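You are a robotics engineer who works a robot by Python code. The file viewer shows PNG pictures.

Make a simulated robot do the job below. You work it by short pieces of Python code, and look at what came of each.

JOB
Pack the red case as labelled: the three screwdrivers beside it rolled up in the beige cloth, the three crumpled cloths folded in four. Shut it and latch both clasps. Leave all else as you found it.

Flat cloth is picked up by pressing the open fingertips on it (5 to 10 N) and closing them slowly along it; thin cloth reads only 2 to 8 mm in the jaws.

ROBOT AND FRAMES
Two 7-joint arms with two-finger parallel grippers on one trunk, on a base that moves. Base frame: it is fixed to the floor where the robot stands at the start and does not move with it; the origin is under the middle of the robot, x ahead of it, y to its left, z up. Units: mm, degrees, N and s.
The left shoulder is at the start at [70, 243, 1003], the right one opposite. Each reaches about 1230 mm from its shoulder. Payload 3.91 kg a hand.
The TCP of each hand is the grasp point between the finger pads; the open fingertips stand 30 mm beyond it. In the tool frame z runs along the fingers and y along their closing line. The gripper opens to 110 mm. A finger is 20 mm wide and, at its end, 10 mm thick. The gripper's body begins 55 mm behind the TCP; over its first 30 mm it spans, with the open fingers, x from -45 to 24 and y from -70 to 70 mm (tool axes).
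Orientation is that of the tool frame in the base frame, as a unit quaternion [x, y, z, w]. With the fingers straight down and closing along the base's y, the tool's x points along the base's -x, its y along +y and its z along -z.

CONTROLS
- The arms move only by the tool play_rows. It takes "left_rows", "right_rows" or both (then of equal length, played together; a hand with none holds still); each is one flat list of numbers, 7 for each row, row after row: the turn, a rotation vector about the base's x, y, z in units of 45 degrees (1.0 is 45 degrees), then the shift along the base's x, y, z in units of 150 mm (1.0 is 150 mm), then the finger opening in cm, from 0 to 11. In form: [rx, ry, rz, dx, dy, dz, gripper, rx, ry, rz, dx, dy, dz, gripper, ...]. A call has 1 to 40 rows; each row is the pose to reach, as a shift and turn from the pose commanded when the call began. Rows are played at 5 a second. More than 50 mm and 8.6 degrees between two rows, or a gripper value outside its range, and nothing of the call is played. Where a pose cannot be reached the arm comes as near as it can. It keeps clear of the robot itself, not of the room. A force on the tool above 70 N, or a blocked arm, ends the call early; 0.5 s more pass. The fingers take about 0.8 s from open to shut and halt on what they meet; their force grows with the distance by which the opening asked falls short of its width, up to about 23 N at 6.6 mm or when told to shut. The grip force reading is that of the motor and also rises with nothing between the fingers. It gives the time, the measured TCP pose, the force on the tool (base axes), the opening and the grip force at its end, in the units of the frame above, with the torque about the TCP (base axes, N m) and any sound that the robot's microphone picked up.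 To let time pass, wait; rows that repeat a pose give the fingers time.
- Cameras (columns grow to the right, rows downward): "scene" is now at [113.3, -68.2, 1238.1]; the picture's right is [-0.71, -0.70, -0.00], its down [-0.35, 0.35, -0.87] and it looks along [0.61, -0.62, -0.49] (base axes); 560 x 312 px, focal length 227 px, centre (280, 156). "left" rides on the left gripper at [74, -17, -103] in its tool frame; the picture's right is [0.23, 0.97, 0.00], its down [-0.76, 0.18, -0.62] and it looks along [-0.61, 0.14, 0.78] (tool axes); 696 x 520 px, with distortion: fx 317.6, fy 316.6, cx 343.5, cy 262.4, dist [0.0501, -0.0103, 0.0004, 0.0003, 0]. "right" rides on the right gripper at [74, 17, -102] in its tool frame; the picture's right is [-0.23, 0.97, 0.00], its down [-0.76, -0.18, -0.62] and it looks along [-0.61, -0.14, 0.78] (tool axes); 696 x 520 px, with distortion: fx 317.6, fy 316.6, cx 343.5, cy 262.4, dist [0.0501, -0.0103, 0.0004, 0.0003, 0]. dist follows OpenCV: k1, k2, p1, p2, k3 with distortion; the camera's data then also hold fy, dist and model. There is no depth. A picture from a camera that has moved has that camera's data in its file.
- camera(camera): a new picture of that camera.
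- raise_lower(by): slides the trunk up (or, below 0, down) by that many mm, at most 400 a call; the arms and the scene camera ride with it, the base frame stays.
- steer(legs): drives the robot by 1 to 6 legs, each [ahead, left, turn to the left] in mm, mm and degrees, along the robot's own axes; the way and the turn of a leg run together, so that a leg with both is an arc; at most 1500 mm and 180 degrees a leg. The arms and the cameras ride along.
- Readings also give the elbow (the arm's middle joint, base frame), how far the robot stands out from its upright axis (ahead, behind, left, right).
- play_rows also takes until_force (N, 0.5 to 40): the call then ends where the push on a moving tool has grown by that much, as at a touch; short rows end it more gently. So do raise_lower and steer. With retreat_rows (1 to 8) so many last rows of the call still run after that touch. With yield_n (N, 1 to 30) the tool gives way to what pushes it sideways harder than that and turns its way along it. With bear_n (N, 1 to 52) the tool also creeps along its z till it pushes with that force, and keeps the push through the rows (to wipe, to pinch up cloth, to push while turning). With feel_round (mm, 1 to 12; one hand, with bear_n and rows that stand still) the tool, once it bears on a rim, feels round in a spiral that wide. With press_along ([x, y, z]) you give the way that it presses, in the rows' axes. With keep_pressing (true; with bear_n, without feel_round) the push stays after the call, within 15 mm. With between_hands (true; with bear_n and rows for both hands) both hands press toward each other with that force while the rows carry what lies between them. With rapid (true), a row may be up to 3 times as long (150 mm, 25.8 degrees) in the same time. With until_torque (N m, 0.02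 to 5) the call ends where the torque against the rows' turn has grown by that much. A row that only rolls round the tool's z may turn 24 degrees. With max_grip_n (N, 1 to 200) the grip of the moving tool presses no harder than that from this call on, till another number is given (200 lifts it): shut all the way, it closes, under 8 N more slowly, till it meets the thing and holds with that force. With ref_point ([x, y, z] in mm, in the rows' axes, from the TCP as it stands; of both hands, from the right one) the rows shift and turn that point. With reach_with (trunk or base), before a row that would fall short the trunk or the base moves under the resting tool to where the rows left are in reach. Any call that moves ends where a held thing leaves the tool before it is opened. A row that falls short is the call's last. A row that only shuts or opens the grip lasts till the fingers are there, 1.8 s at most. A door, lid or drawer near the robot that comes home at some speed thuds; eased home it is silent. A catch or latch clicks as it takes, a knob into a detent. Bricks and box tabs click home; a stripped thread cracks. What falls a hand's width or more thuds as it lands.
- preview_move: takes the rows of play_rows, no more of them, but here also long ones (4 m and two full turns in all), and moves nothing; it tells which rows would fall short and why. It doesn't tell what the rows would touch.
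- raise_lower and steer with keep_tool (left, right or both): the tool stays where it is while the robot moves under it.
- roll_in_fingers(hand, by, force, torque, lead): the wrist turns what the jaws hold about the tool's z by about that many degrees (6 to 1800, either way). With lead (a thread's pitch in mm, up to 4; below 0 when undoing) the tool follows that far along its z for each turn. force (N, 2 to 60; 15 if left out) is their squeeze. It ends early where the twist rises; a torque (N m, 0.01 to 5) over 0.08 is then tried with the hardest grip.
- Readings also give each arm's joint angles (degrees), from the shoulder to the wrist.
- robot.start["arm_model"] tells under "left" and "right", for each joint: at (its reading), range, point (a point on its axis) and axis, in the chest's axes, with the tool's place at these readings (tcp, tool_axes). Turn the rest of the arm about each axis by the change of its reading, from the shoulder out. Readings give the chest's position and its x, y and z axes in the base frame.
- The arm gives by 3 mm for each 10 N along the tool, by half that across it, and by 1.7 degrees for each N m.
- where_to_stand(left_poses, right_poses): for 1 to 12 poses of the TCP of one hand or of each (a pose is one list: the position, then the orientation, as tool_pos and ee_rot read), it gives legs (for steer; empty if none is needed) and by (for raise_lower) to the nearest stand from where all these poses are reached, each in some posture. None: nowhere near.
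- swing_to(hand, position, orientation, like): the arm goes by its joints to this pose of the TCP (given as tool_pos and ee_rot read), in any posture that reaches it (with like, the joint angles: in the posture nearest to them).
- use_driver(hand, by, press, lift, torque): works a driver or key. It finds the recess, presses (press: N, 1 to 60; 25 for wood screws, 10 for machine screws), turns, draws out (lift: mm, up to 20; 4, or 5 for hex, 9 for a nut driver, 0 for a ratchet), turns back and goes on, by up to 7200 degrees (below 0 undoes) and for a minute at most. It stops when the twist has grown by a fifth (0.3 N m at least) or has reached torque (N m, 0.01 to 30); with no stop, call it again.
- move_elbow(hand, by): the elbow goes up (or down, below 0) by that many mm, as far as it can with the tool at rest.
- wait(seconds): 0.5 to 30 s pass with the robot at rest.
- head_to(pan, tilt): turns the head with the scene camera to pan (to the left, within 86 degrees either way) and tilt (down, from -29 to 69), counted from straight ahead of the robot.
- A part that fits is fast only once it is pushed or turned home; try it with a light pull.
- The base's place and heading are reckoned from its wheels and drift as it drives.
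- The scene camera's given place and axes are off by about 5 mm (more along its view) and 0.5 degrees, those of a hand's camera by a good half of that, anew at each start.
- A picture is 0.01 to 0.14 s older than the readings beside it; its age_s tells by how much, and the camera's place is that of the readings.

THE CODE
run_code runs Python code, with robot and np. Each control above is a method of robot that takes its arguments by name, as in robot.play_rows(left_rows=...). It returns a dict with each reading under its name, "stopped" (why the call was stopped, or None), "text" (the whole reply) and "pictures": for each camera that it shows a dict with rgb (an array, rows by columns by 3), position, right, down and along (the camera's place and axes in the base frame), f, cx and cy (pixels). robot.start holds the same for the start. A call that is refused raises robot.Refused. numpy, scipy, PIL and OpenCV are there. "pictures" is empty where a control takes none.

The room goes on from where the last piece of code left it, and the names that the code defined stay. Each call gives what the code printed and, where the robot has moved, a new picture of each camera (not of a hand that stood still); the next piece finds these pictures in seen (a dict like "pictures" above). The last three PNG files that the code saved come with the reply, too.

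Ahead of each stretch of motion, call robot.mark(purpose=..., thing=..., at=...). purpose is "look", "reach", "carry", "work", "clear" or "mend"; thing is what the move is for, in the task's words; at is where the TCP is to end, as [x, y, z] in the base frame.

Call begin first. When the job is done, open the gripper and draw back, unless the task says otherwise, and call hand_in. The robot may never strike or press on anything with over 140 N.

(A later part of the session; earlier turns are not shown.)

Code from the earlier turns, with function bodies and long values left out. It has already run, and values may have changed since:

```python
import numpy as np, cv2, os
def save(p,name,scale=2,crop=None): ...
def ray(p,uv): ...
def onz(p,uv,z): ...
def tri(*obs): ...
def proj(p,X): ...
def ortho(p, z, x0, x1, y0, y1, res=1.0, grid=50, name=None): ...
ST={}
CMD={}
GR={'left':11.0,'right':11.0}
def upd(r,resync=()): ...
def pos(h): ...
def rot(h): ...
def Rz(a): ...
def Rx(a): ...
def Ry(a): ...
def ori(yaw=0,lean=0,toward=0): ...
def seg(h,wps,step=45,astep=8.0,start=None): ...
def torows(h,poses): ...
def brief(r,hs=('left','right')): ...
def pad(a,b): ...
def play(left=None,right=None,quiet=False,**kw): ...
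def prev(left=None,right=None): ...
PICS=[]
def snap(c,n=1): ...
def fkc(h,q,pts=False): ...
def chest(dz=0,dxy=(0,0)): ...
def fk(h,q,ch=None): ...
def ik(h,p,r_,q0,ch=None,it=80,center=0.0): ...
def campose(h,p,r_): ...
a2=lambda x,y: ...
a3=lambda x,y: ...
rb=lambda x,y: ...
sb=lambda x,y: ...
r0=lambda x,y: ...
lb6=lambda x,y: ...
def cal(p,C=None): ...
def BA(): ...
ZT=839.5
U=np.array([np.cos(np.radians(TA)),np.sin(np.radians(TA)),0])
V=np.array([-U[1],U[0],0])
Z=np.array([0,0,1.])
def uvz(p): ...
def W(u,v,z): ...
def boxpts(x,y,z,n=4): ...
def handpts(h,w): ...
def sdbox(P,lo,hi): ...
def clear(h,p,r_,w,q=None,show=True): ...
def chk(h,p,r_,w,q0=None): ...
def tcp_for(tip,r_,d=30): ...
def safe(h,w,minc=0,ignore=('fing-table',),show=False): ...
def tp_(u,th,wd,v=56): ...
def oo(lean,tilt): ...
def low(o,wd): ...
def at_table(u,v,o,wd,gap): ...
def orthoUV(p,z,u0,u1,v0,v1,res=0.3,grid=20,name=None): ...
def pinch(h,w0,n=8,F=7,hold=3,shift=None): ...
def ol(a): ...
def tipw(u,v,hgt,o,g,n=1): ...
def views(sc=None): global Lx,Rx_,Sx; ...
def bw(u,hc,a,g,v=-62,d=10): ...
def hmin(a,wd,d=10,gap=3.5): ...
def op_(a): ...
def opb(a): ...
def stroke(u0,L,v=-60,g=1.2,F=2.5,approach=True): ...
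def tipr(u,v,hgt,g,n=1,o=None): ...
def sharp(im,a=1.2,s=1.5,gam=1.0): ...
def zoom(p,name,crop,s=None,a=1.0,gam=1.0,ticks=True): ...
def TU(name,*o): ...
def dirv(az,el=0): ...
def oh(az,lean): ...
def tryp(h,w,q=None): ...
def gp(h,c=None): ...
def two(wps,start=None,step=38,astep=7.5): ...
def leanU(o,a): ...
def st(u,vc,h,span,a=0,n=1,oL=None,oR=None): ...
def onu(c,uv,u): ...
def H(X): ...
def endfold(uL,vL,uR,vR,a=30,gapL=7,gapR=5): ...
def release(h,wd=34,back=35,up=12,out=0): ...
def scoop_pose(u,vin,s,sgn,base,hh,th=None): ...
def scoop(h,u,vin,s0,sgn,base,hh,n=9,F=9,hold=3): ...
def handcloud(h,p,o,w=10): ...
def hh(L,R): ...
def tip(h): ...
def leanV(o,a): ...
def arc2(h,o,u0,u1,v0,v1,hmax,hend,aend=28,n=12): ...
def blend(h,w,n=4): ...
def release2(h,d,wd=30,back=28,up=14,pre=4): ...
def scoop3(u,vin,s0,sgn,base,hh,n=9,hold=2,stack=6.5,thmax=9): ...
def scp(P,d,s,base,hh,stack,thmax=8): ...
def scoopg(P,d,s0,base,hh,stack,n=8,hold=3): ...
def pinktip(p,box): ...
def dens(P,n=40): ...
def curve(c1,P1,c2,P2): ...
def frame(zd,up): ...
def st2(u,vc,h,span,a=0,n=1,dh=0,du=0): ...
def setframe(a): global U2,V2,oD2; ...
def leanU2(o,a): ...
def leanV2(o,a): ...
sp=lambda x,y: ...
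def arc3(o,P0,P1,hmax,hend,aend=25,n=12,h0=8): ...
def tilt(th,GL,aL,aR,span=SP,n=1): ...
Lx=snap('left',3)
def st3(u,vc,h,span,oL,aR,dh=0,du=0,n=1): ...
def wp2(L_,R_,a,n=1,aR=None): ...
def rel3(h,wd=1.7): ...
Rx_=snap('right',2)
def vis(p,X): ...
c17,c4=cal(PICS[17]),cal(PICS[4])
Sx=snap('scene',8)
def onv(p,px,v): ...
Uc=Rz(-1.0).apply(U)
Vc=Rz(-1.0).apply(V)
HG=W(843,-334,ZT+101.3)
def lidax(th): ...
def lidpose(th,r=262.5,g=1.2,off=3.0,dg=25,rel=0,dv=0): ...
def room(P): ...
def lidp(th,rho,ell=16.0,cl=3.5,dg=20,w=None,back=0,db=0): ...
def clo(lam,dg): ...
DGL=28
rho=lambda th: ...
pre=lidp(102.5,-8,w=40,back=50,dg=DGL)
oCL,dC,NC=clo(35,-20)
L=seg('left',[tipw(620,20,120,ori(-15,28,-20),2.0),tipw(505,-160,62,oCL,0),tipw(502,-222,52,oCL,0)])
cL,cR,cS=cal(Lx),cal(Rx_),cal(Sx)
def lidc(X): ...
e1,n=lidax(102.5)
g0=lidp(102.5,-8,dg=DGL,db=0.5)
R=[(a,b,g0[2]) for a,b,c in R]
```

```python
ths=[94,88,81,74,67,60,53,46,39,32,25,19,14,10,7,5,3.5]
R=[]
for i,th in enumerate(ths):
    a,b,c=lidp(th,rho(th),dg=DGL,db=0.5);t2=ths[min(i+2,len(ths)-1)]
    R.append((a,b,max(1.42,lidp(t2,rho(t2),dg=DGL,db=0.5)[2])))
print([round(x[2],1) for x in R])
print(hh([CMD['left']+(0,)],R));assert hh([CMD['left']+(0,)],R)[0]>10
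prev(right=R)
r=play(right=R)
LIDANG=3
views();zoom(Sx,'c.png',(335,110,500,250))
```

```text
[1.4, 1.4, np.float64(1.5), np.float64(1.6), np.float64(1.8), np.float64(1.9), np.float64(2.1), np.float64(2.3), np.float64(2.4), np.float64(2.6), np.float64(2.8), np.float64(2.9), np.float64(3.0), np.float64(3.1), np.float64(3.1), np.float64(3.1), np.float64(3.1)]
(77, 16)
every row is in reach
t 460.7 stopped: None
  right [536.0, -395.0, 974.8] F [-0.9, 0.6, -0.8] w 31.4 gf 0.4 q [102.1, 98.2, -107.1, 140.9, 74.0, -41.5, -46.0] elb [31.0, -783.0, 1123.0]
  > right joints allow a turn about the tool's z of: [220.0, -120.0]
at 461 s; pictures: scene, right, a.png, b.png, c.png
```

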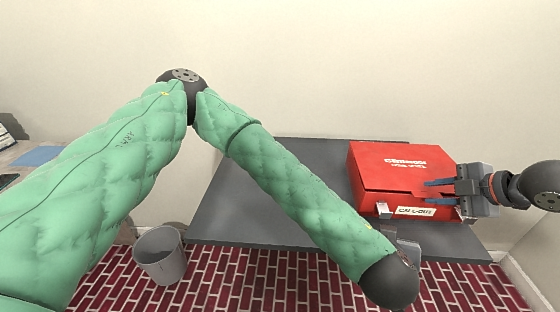

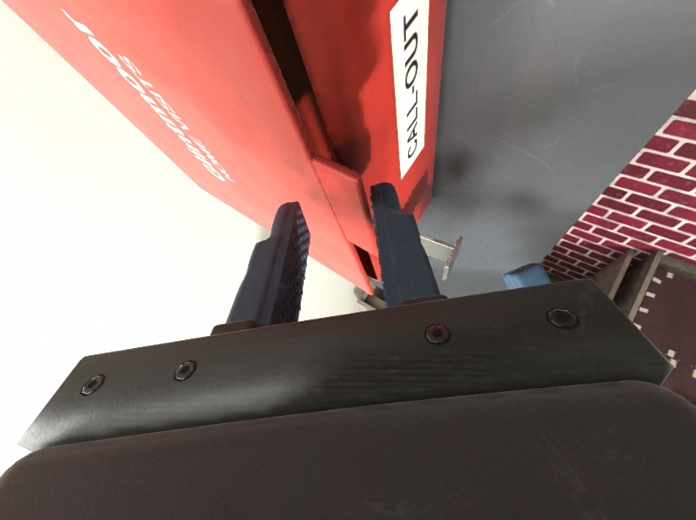

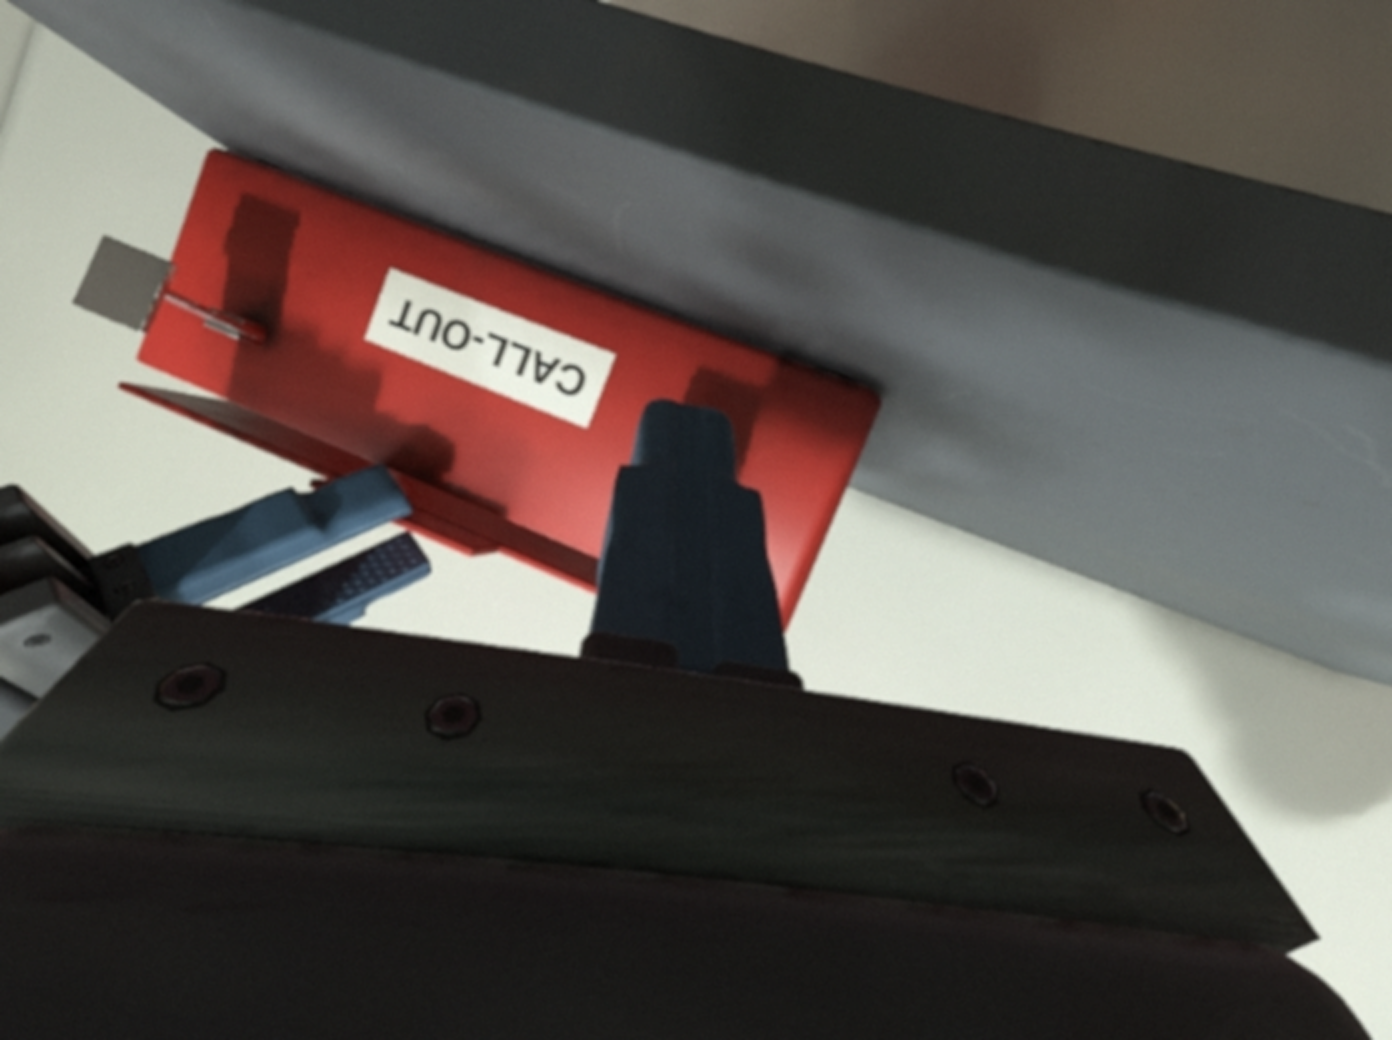

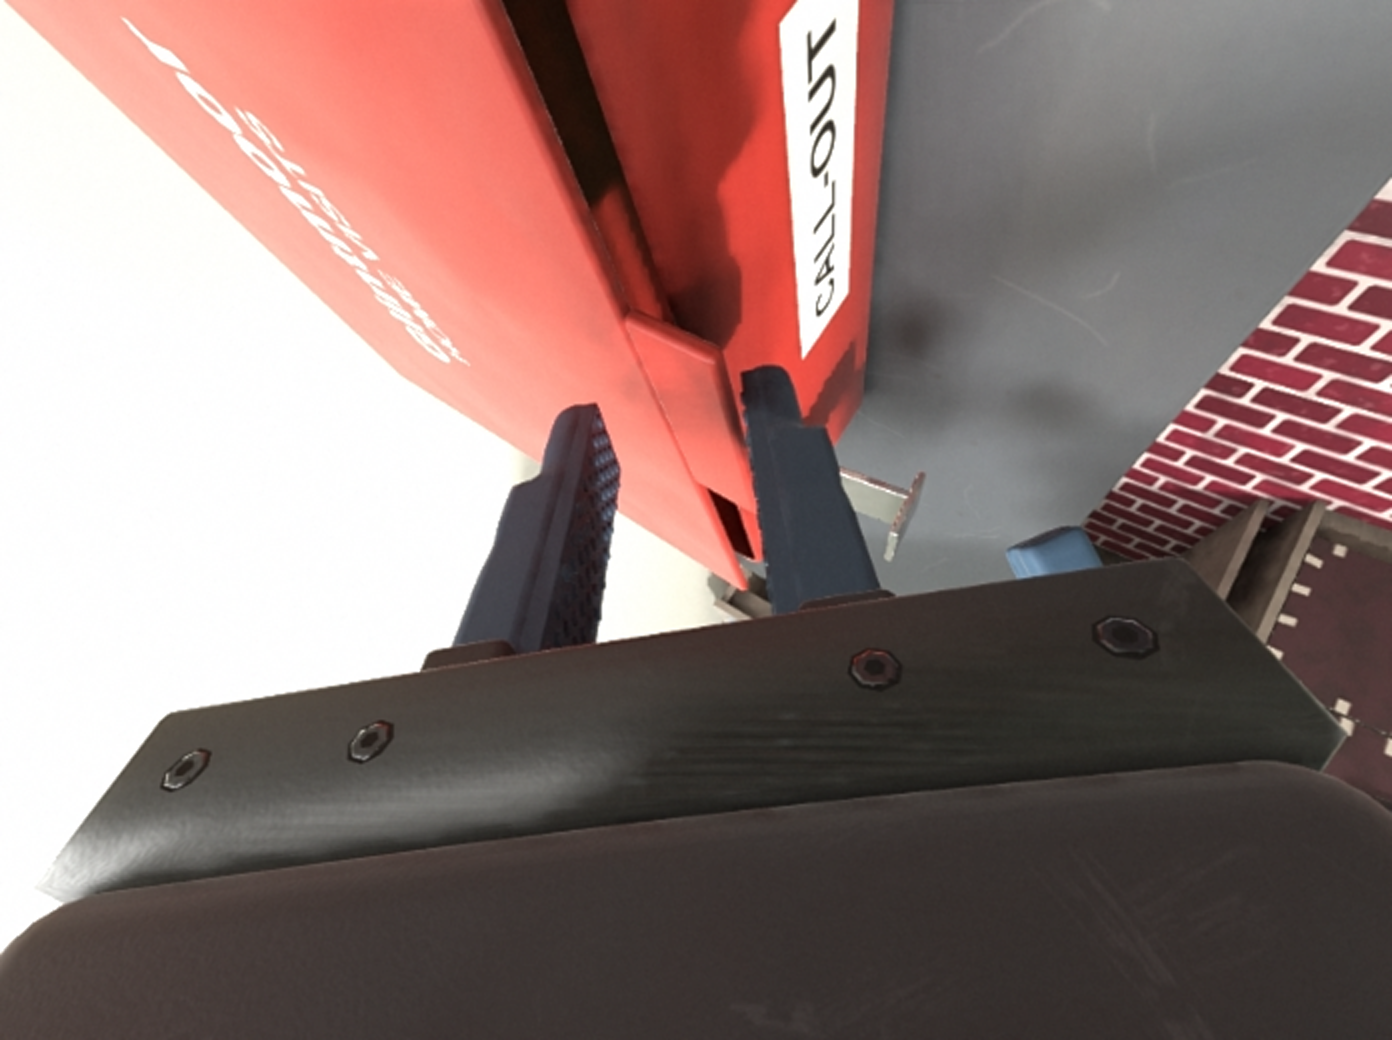

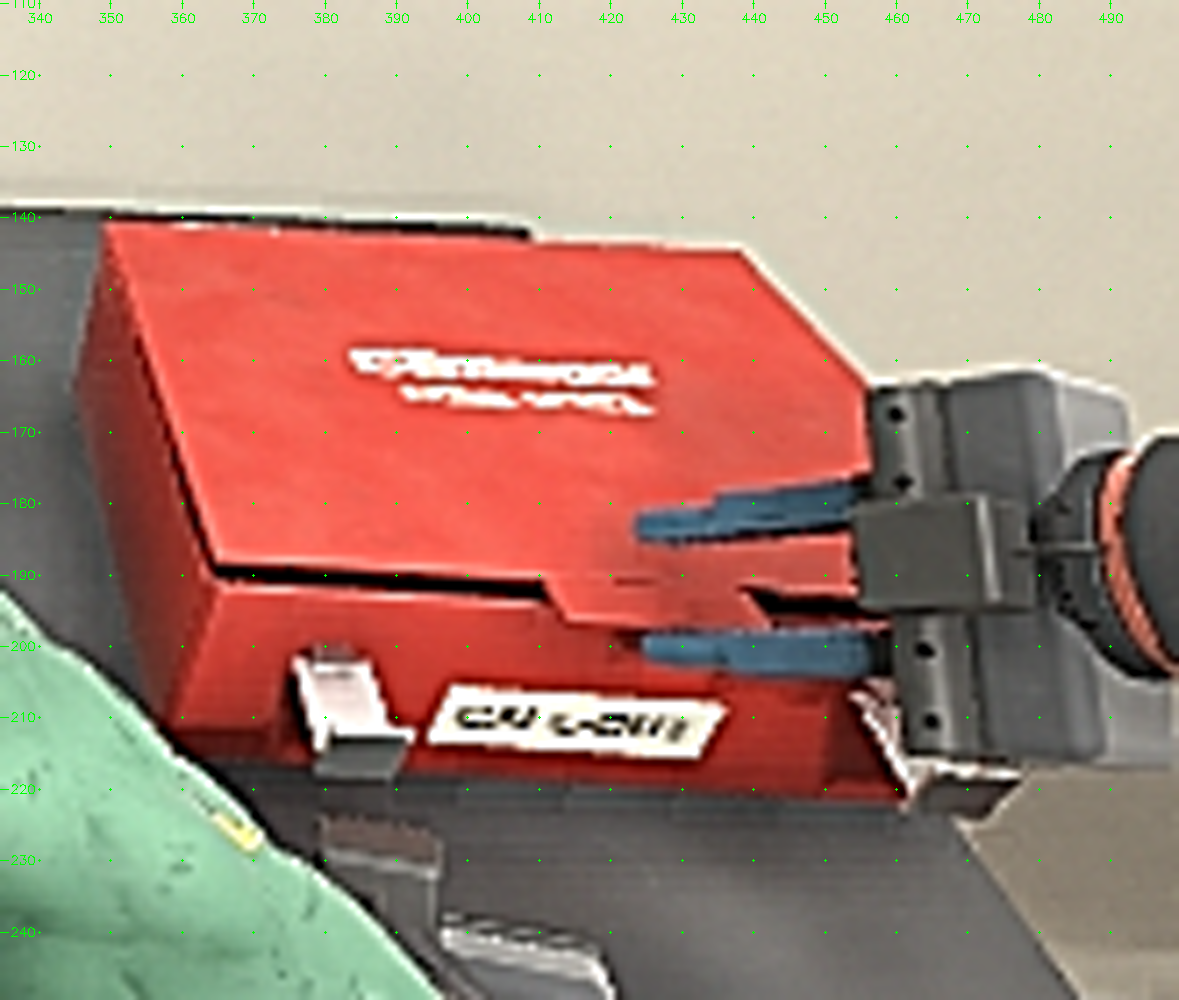

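```python
LIDANG=0
p,o=CMD['right']
R=[(p-Z*d_,o,GR['right']) for d_ in(4,8,12,16,20,23,26,29)]
print(hh([CMD['left']+(0,)],R))
clear('right',R[-1][0],o,31,ST['right_joint angles'])
prev(right=R)
r=play(right=R,until_force=9)
print(tip('right'),H(p+o.apply([0,0,30])))
views();zoom(Sx,'c.png',(335,110,500,250))
```

```text
(77, 0)
    [('fing-case', -8), ('fing-lid', -3), ('cam-lid', 35), ('body-lid', 38), ('cam-claspR', 47)]
every row is in reach
t 462.6 stopped: stopped in row 7 (right hand): the force on the tool changed by as much as was asked; the commanded pose now lies on the row's line, as far along as the tool got
  right [536.3, -395.3, 957.8] F [0.0, 0.1, 3.6] w 31.7 gf 1.1 q [100.1, 98.2, -108.1, 140.7, 70.9, -38.9, -45.1] elb [31.0, -783.0, 1123.0]
  > right joints allow a turn about the tool's z of: [220.0, -120.0]
  > stopped in row 7 (right hand): the force on the tool changed by as much as was asked; the commanded pose now lies on the row's line, as far along as the tool got
[ 587.5 -331.1   98.4] [ 588.3 -329.6  115.3]
at 463 s; pictures: scene, right, a.png, b.png, c.png
```

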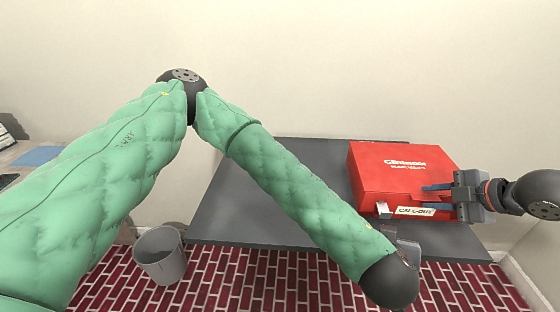

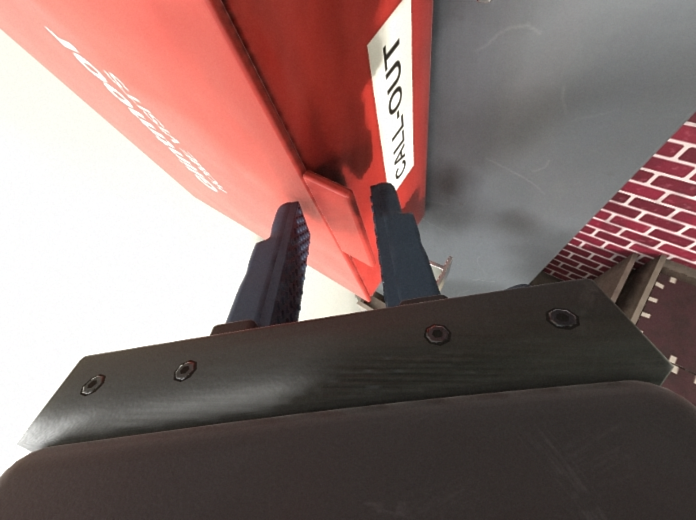

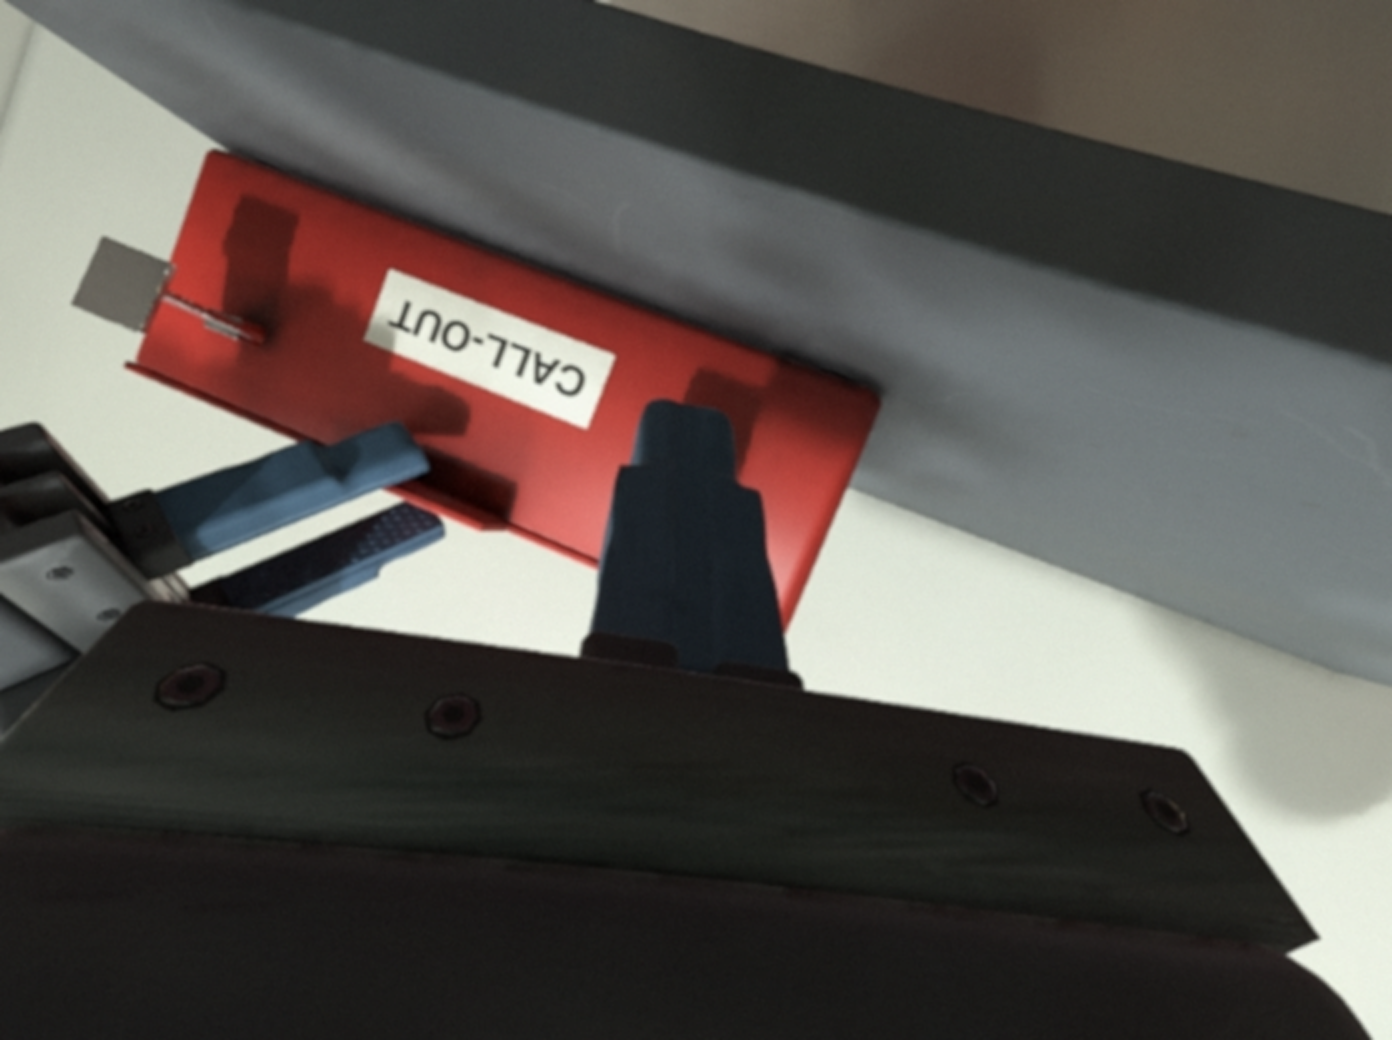

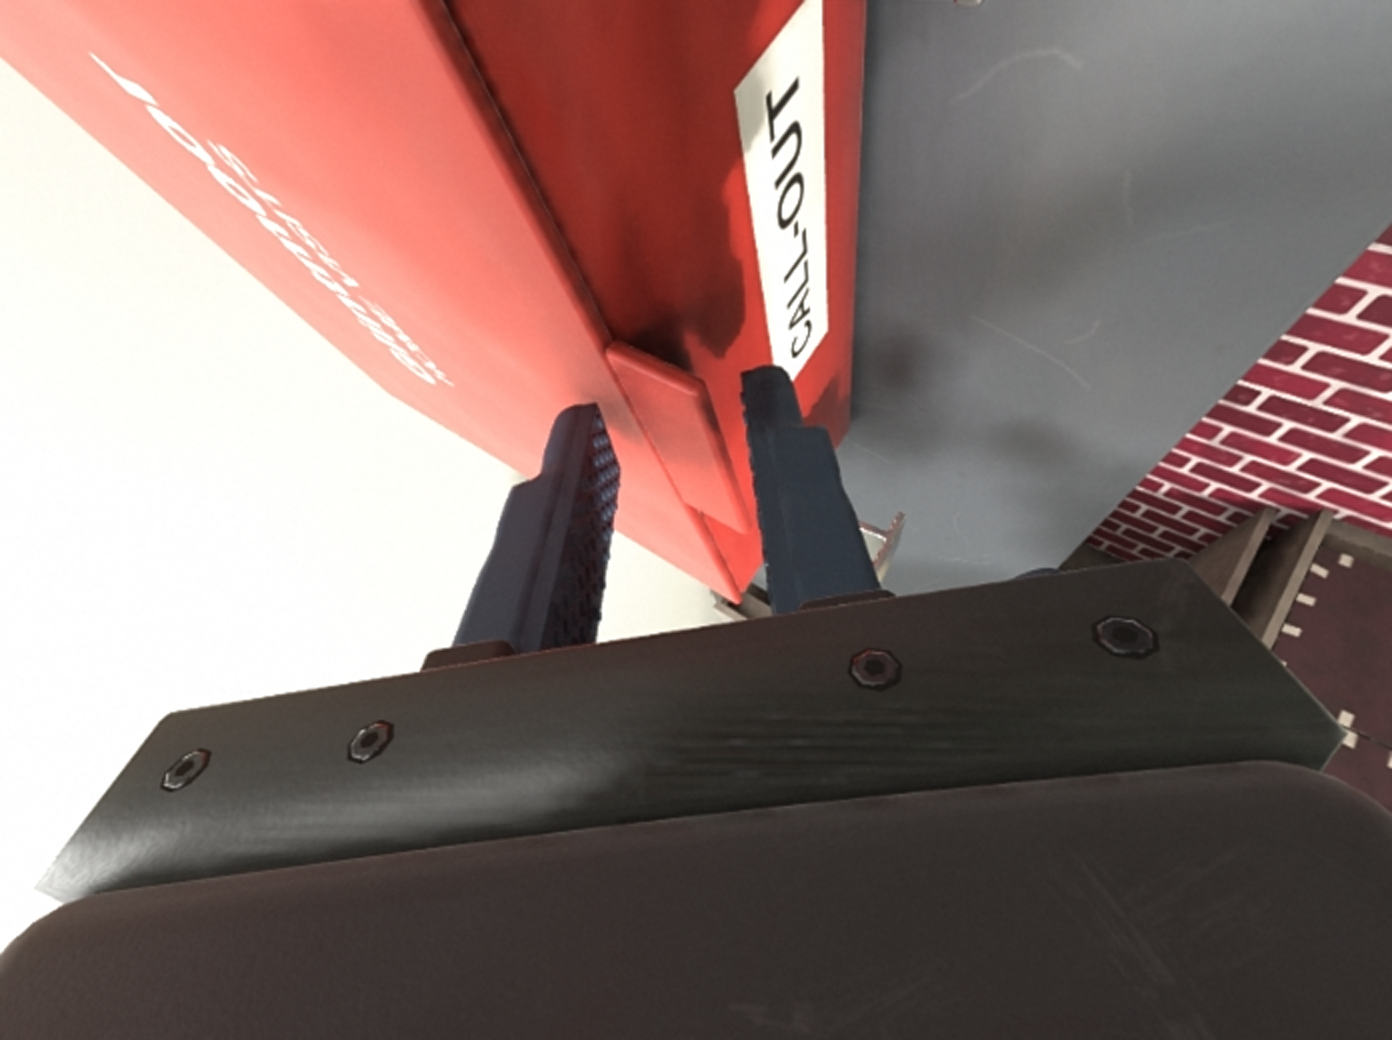

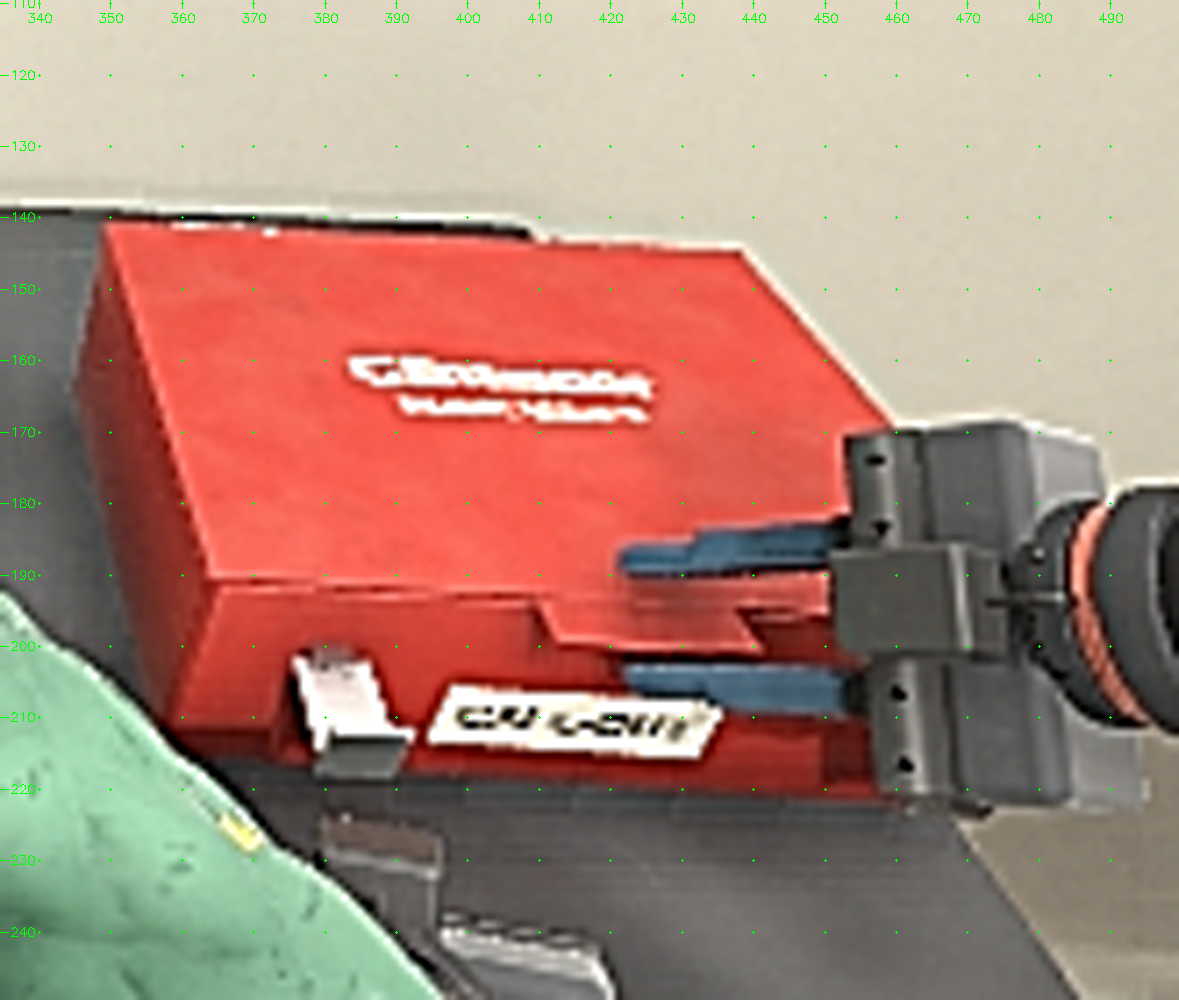

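```python
cL,cR,cS=cal(Lx),cal(Rx_),cal(Sx)
Rp=[q for q in PICS[-8:] if q['cam']=='right'][-2];cRp=cal(Rp)
zoom(Rp,'a.png',(405,215,480,295),gam=0.9)
zoom(Lx,'b.png',(20,100,150,200),gam=0.8)
for n_,X in[('hook top -v',W(543.8,-241.1,ZT+77.9)),('hook top +v',W(544.3,-213.2,ZT+76.4)),('lip low -v',W(546,-241.4,ZT+53.7)),('plate end -v',W(546.7,-241.1,ZT+63.8))]:
    print(n_,proj(cRp,X).round(1),proj(cS,X).round(1))
zoom(Sx,'c.png',(368,190,405,225))
TU('R clasp lip low +v',(cL,(85,133)),(c4,(461,122)))
TU('R clasp hook top -v',(cL,(36,152)),(c4,(445,127.5)))
TU('R clasp hook top +v',(cL,(70,165)),(c4,(466.5,124.5)))
TU('R clasp root +v',(cL,(131,169)),(c4,(460.5,155)))
print('bottom corners',H(onz(cL,(106.5,76),ZT)),H(onz(cL,(440,197),ZT)))
```

```text
hook top -v [[452.9 261. ]] [[390.4 212.7]]
hook top +v [[450.  273.4]] [[378.8 212.3]]
lip low -v [[466.2 231.9]] [[387.6 218.3]]
plate end -v [[458.5 243. ]] [[388.5 215.5]]
R clasp lip low +v uvh [ 541.6 -417.7   59.5] [0.5, 0.5]
R clasp hook top -v uvh [ 538.4 -444.9   83.3] [1.1, 1.1]
R clasp hook top +v uvh [ 538.7 -417.4   82.8] [0.6, 0.6]
R clasp root +v uvh [ 583.3 -418.    71.6] [0.4, 0.4]
bottom corners [ 623.2 -511.8    0. ] [ 624. -182.    0.]
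at 463 s; pictures: a.png, b.png, c.png
```

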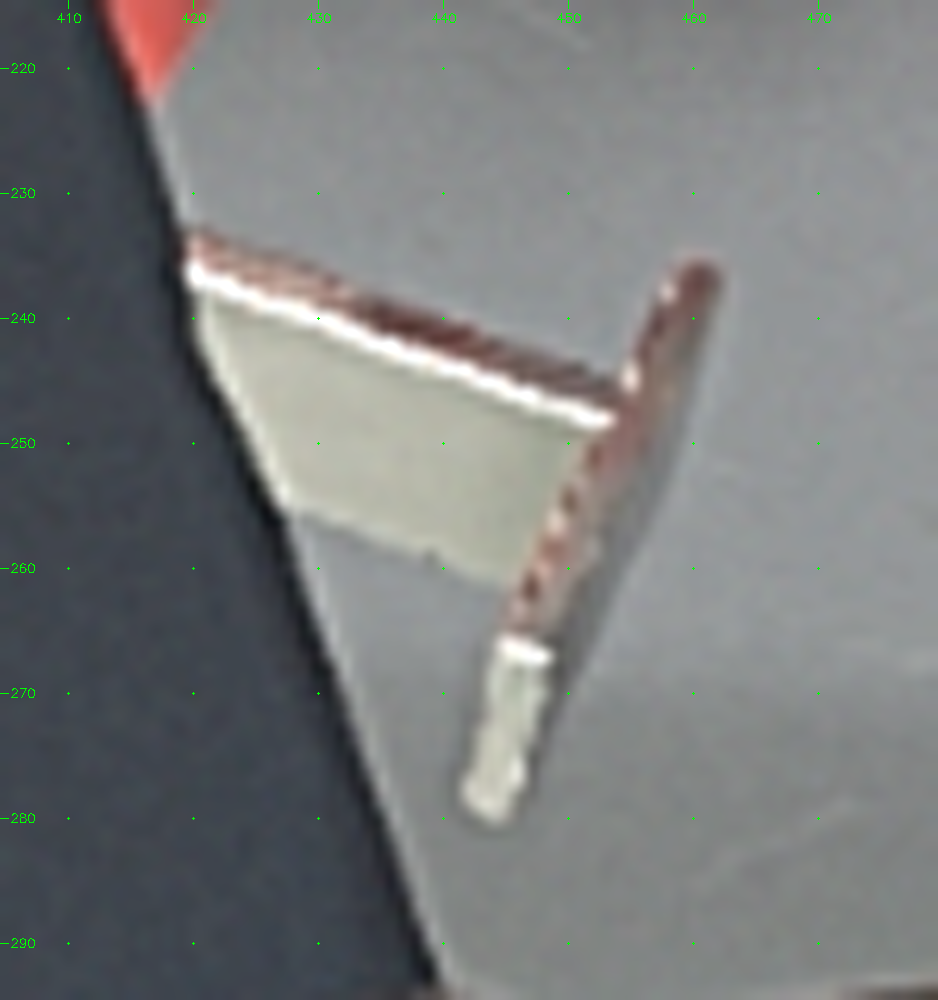

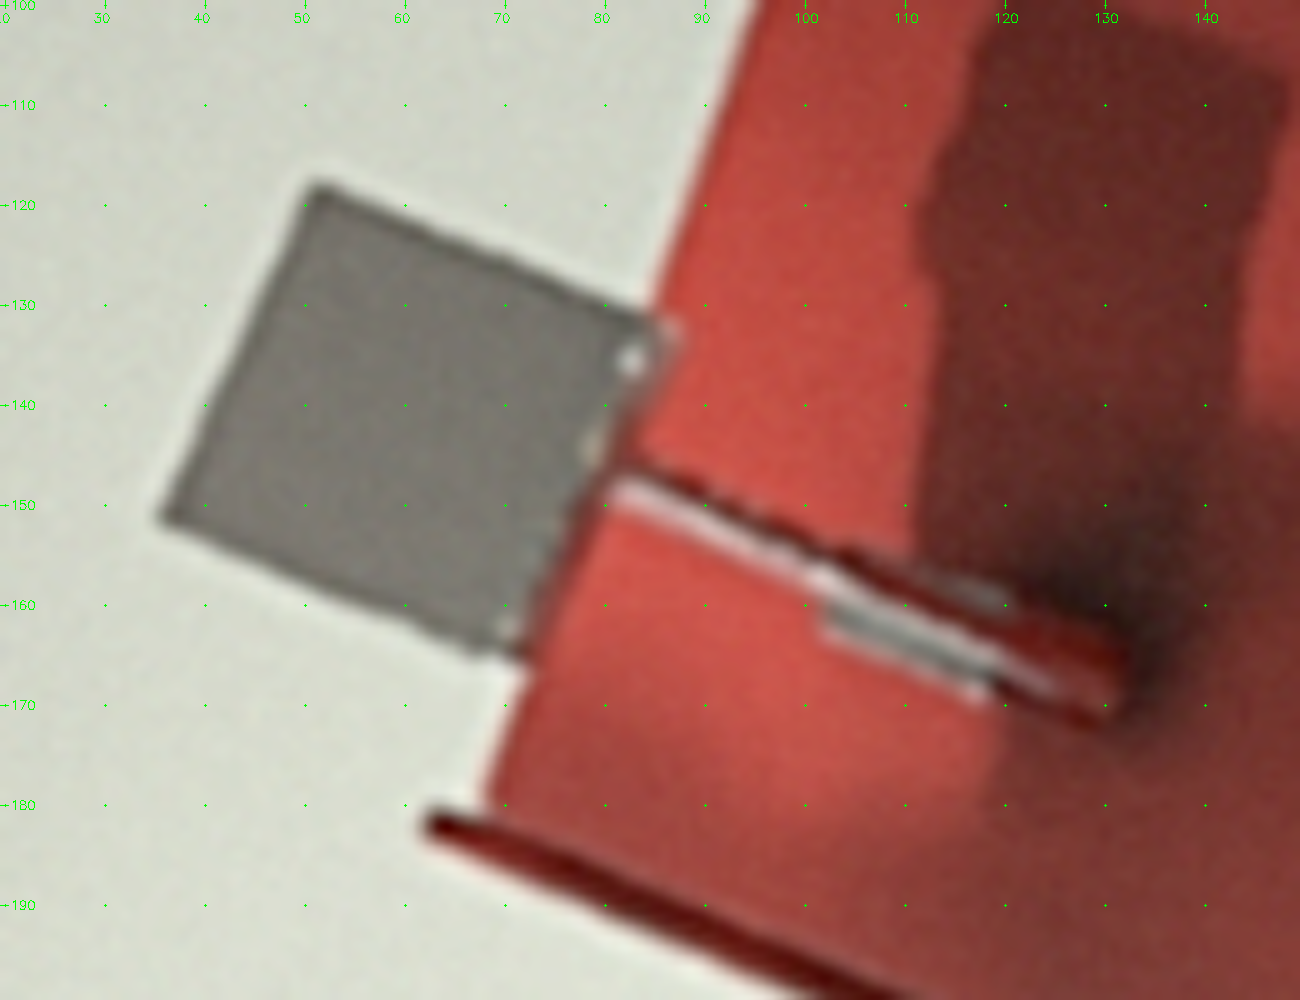

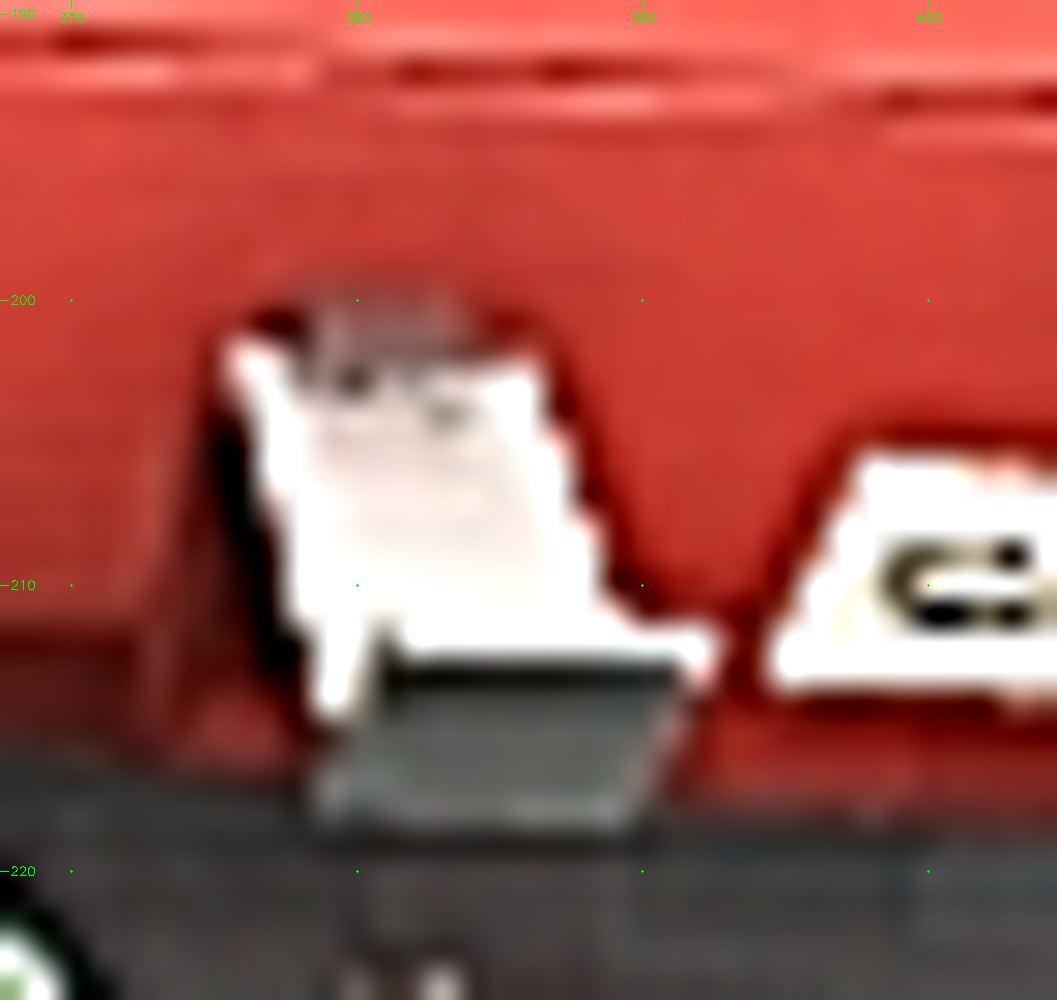

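```python
TU('hook top -v',(c17,(488.5,76.5)),(cRp,(446,266.5)))
TU('hook top -v',(c17,(488.5,76.5)),(cRp,(446,266.5)),(c4,(609.5,104.5)))
TU('hook top +v',(c17,(497,120)),(cRp,(443.5,280)))
TU('lip low -v',(c17,(471.5,71.5)),(cRp,(460.3,235.7)))
TU('plate end top -v',(c17,(476,75.5)),(cRp,(453,248.5)))
for px in[(68,181),(240,255),(106.5,76),(440,197)]: print(px,H(onu(cL,px,591)))
p,o=pos('right'),rot('right');wd=ST['right_grip_width']
for x in(-10,10):
    for y in(-1,1): print(x,y,H(p+o.apply([x,y*wd/2,30])),proj(cL,p+o.apply([x,y*wd/2,30])).round(1))
zoom(Lx,'a.png',(150,190,270,290),gam=0.8)
print(H(cL['position']),tip('left'),H(pos('left')+rot('left').apply([0,0,30])))
print('rim by right cam',H(onu(cRp,(281,0),591)),H(onu(cRp,(335,155),591)),'bottom',H(onu(cRp,(447,0),592)),H(onu(cRp,(433,190),592)))
```

```text
hook top -v uvh [ 545.6 -243.2   84.6] [0.1, 0.1]
hook top -v uvh [ 544.4 -243.3   83.1] [0.9, 1.8, 2.5]
hook top +v uvh [ 545.8 -215.8   84.5] [0.1, 0.1]
lip low -v uvh [ 547.7 -243.4   59.2] [0.2, 0.2]
plate end top -v uvh [ 548.  -242.7   70. ] [0.2, 0.2]
(68, 181) [ 591.  -476.3  101.4]
(240, 255) [ 591.  -310.1  103. ]
(106.5, 76) [ 591.  -473.7    7.8]
(440, 197) [ 591.  -183.6    8. ]
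-10 -1 [ 596.6 -322.6  112.4] [[225.8 260.2]]
-10 1 [ 572.6 -322.    91.7] [[219.2 234. ]]
10 -1 [ 602.4 -340.3  105.1] [[214.1 244.5]]
10 1 [ 578.4 -339.7   84.4] [[206.5 217.5]]
[ 354.8 -194.7   65.1] [ 502. -222.   52.] [ 501.7 -223.8   52.4]
rim by right cam [ 591.  -411.2  106.1] [ 591.  -356.7  106.1] bottom [ 592.  -356.1   10.3] [ 592.  -211.4   12.3]
at 463 s; pictures: a.png
```

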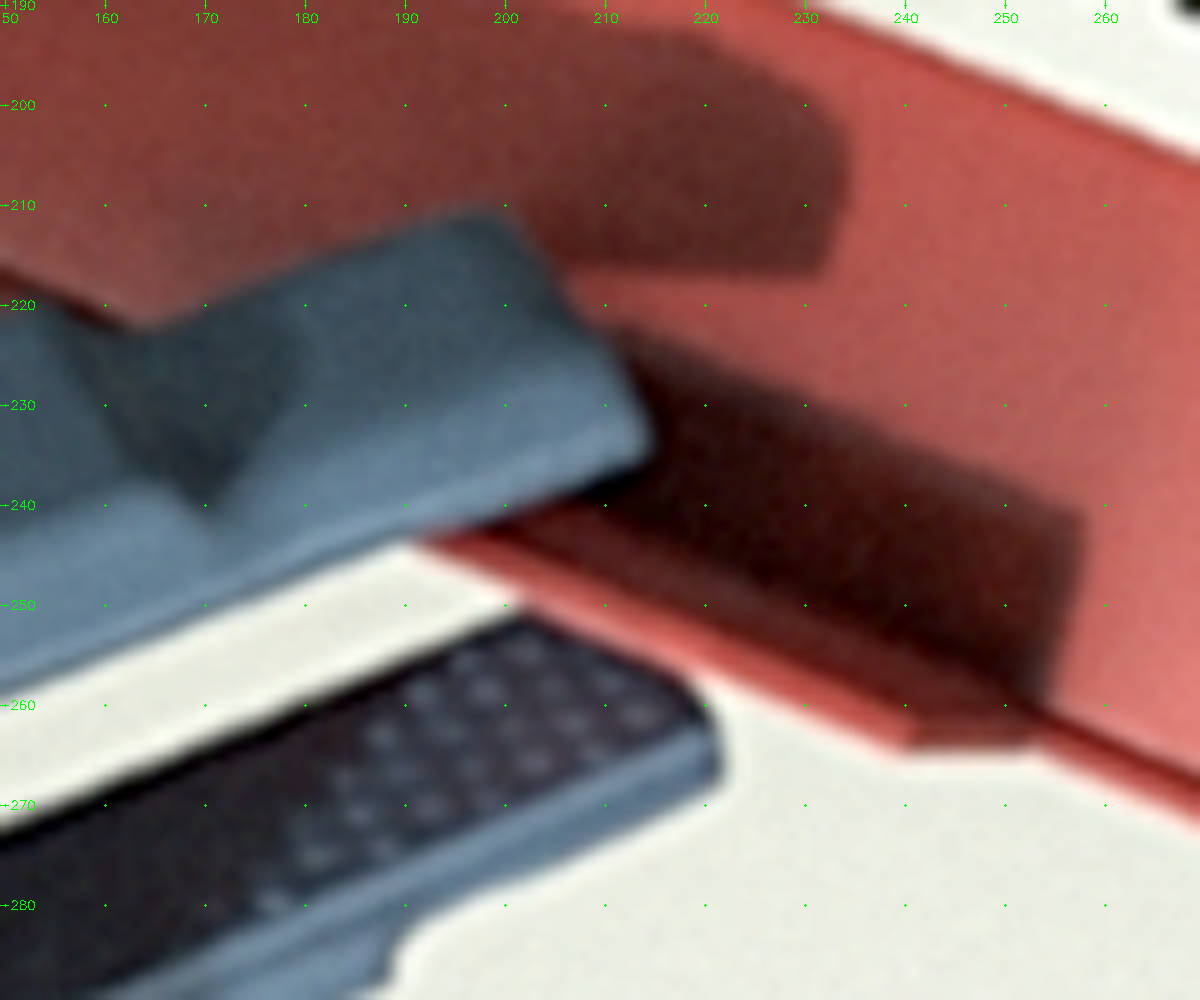

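```python
import inspect
print(tip('left'),tip('right'))
print(U,V,Z,Uc,Vc,HG)
```

```text
[ 502. -222.   52.] [ 587.5 -331.1   98.4]
[ 0.9958844  -0.09063258  0.        ] [0.09063258 0.9958844  0.        ] [0. 0. 1.] [ 0.99415096 -0.10799936  0.        ] [0.10799936 0.99415096 0.        ] [ 809.25926625 -409.02865424  940.8       ]
at 463 s; pictures: none, as the robot has not moved
```

```python
views()
print(ST['left_joint angles'],ST['right_joint angles'])
print({k:v for k,v in ST.items() if 'force' in k})
```

```text
[96.0, -1.1, -111.2, 130.7, 24.6, -89.1, 126.7] [100.1, 98.2, -108.1, 140.7, 70.9, -38.9, -45.1]
{'left_wrist_force': [-0.6, -0.3, -0.7], 'left_finger_force': 18.1, 'right_wrist_force': [0.0, 0.1, 3.6], 'right_finger_force': 1.1, 'left_mean force': [-0.63, -0.01, -0.48], 'right_mean force': [0.19, -0.15, 0.42]}
at 463 s; pictures: a.png, b.png, c.png
```

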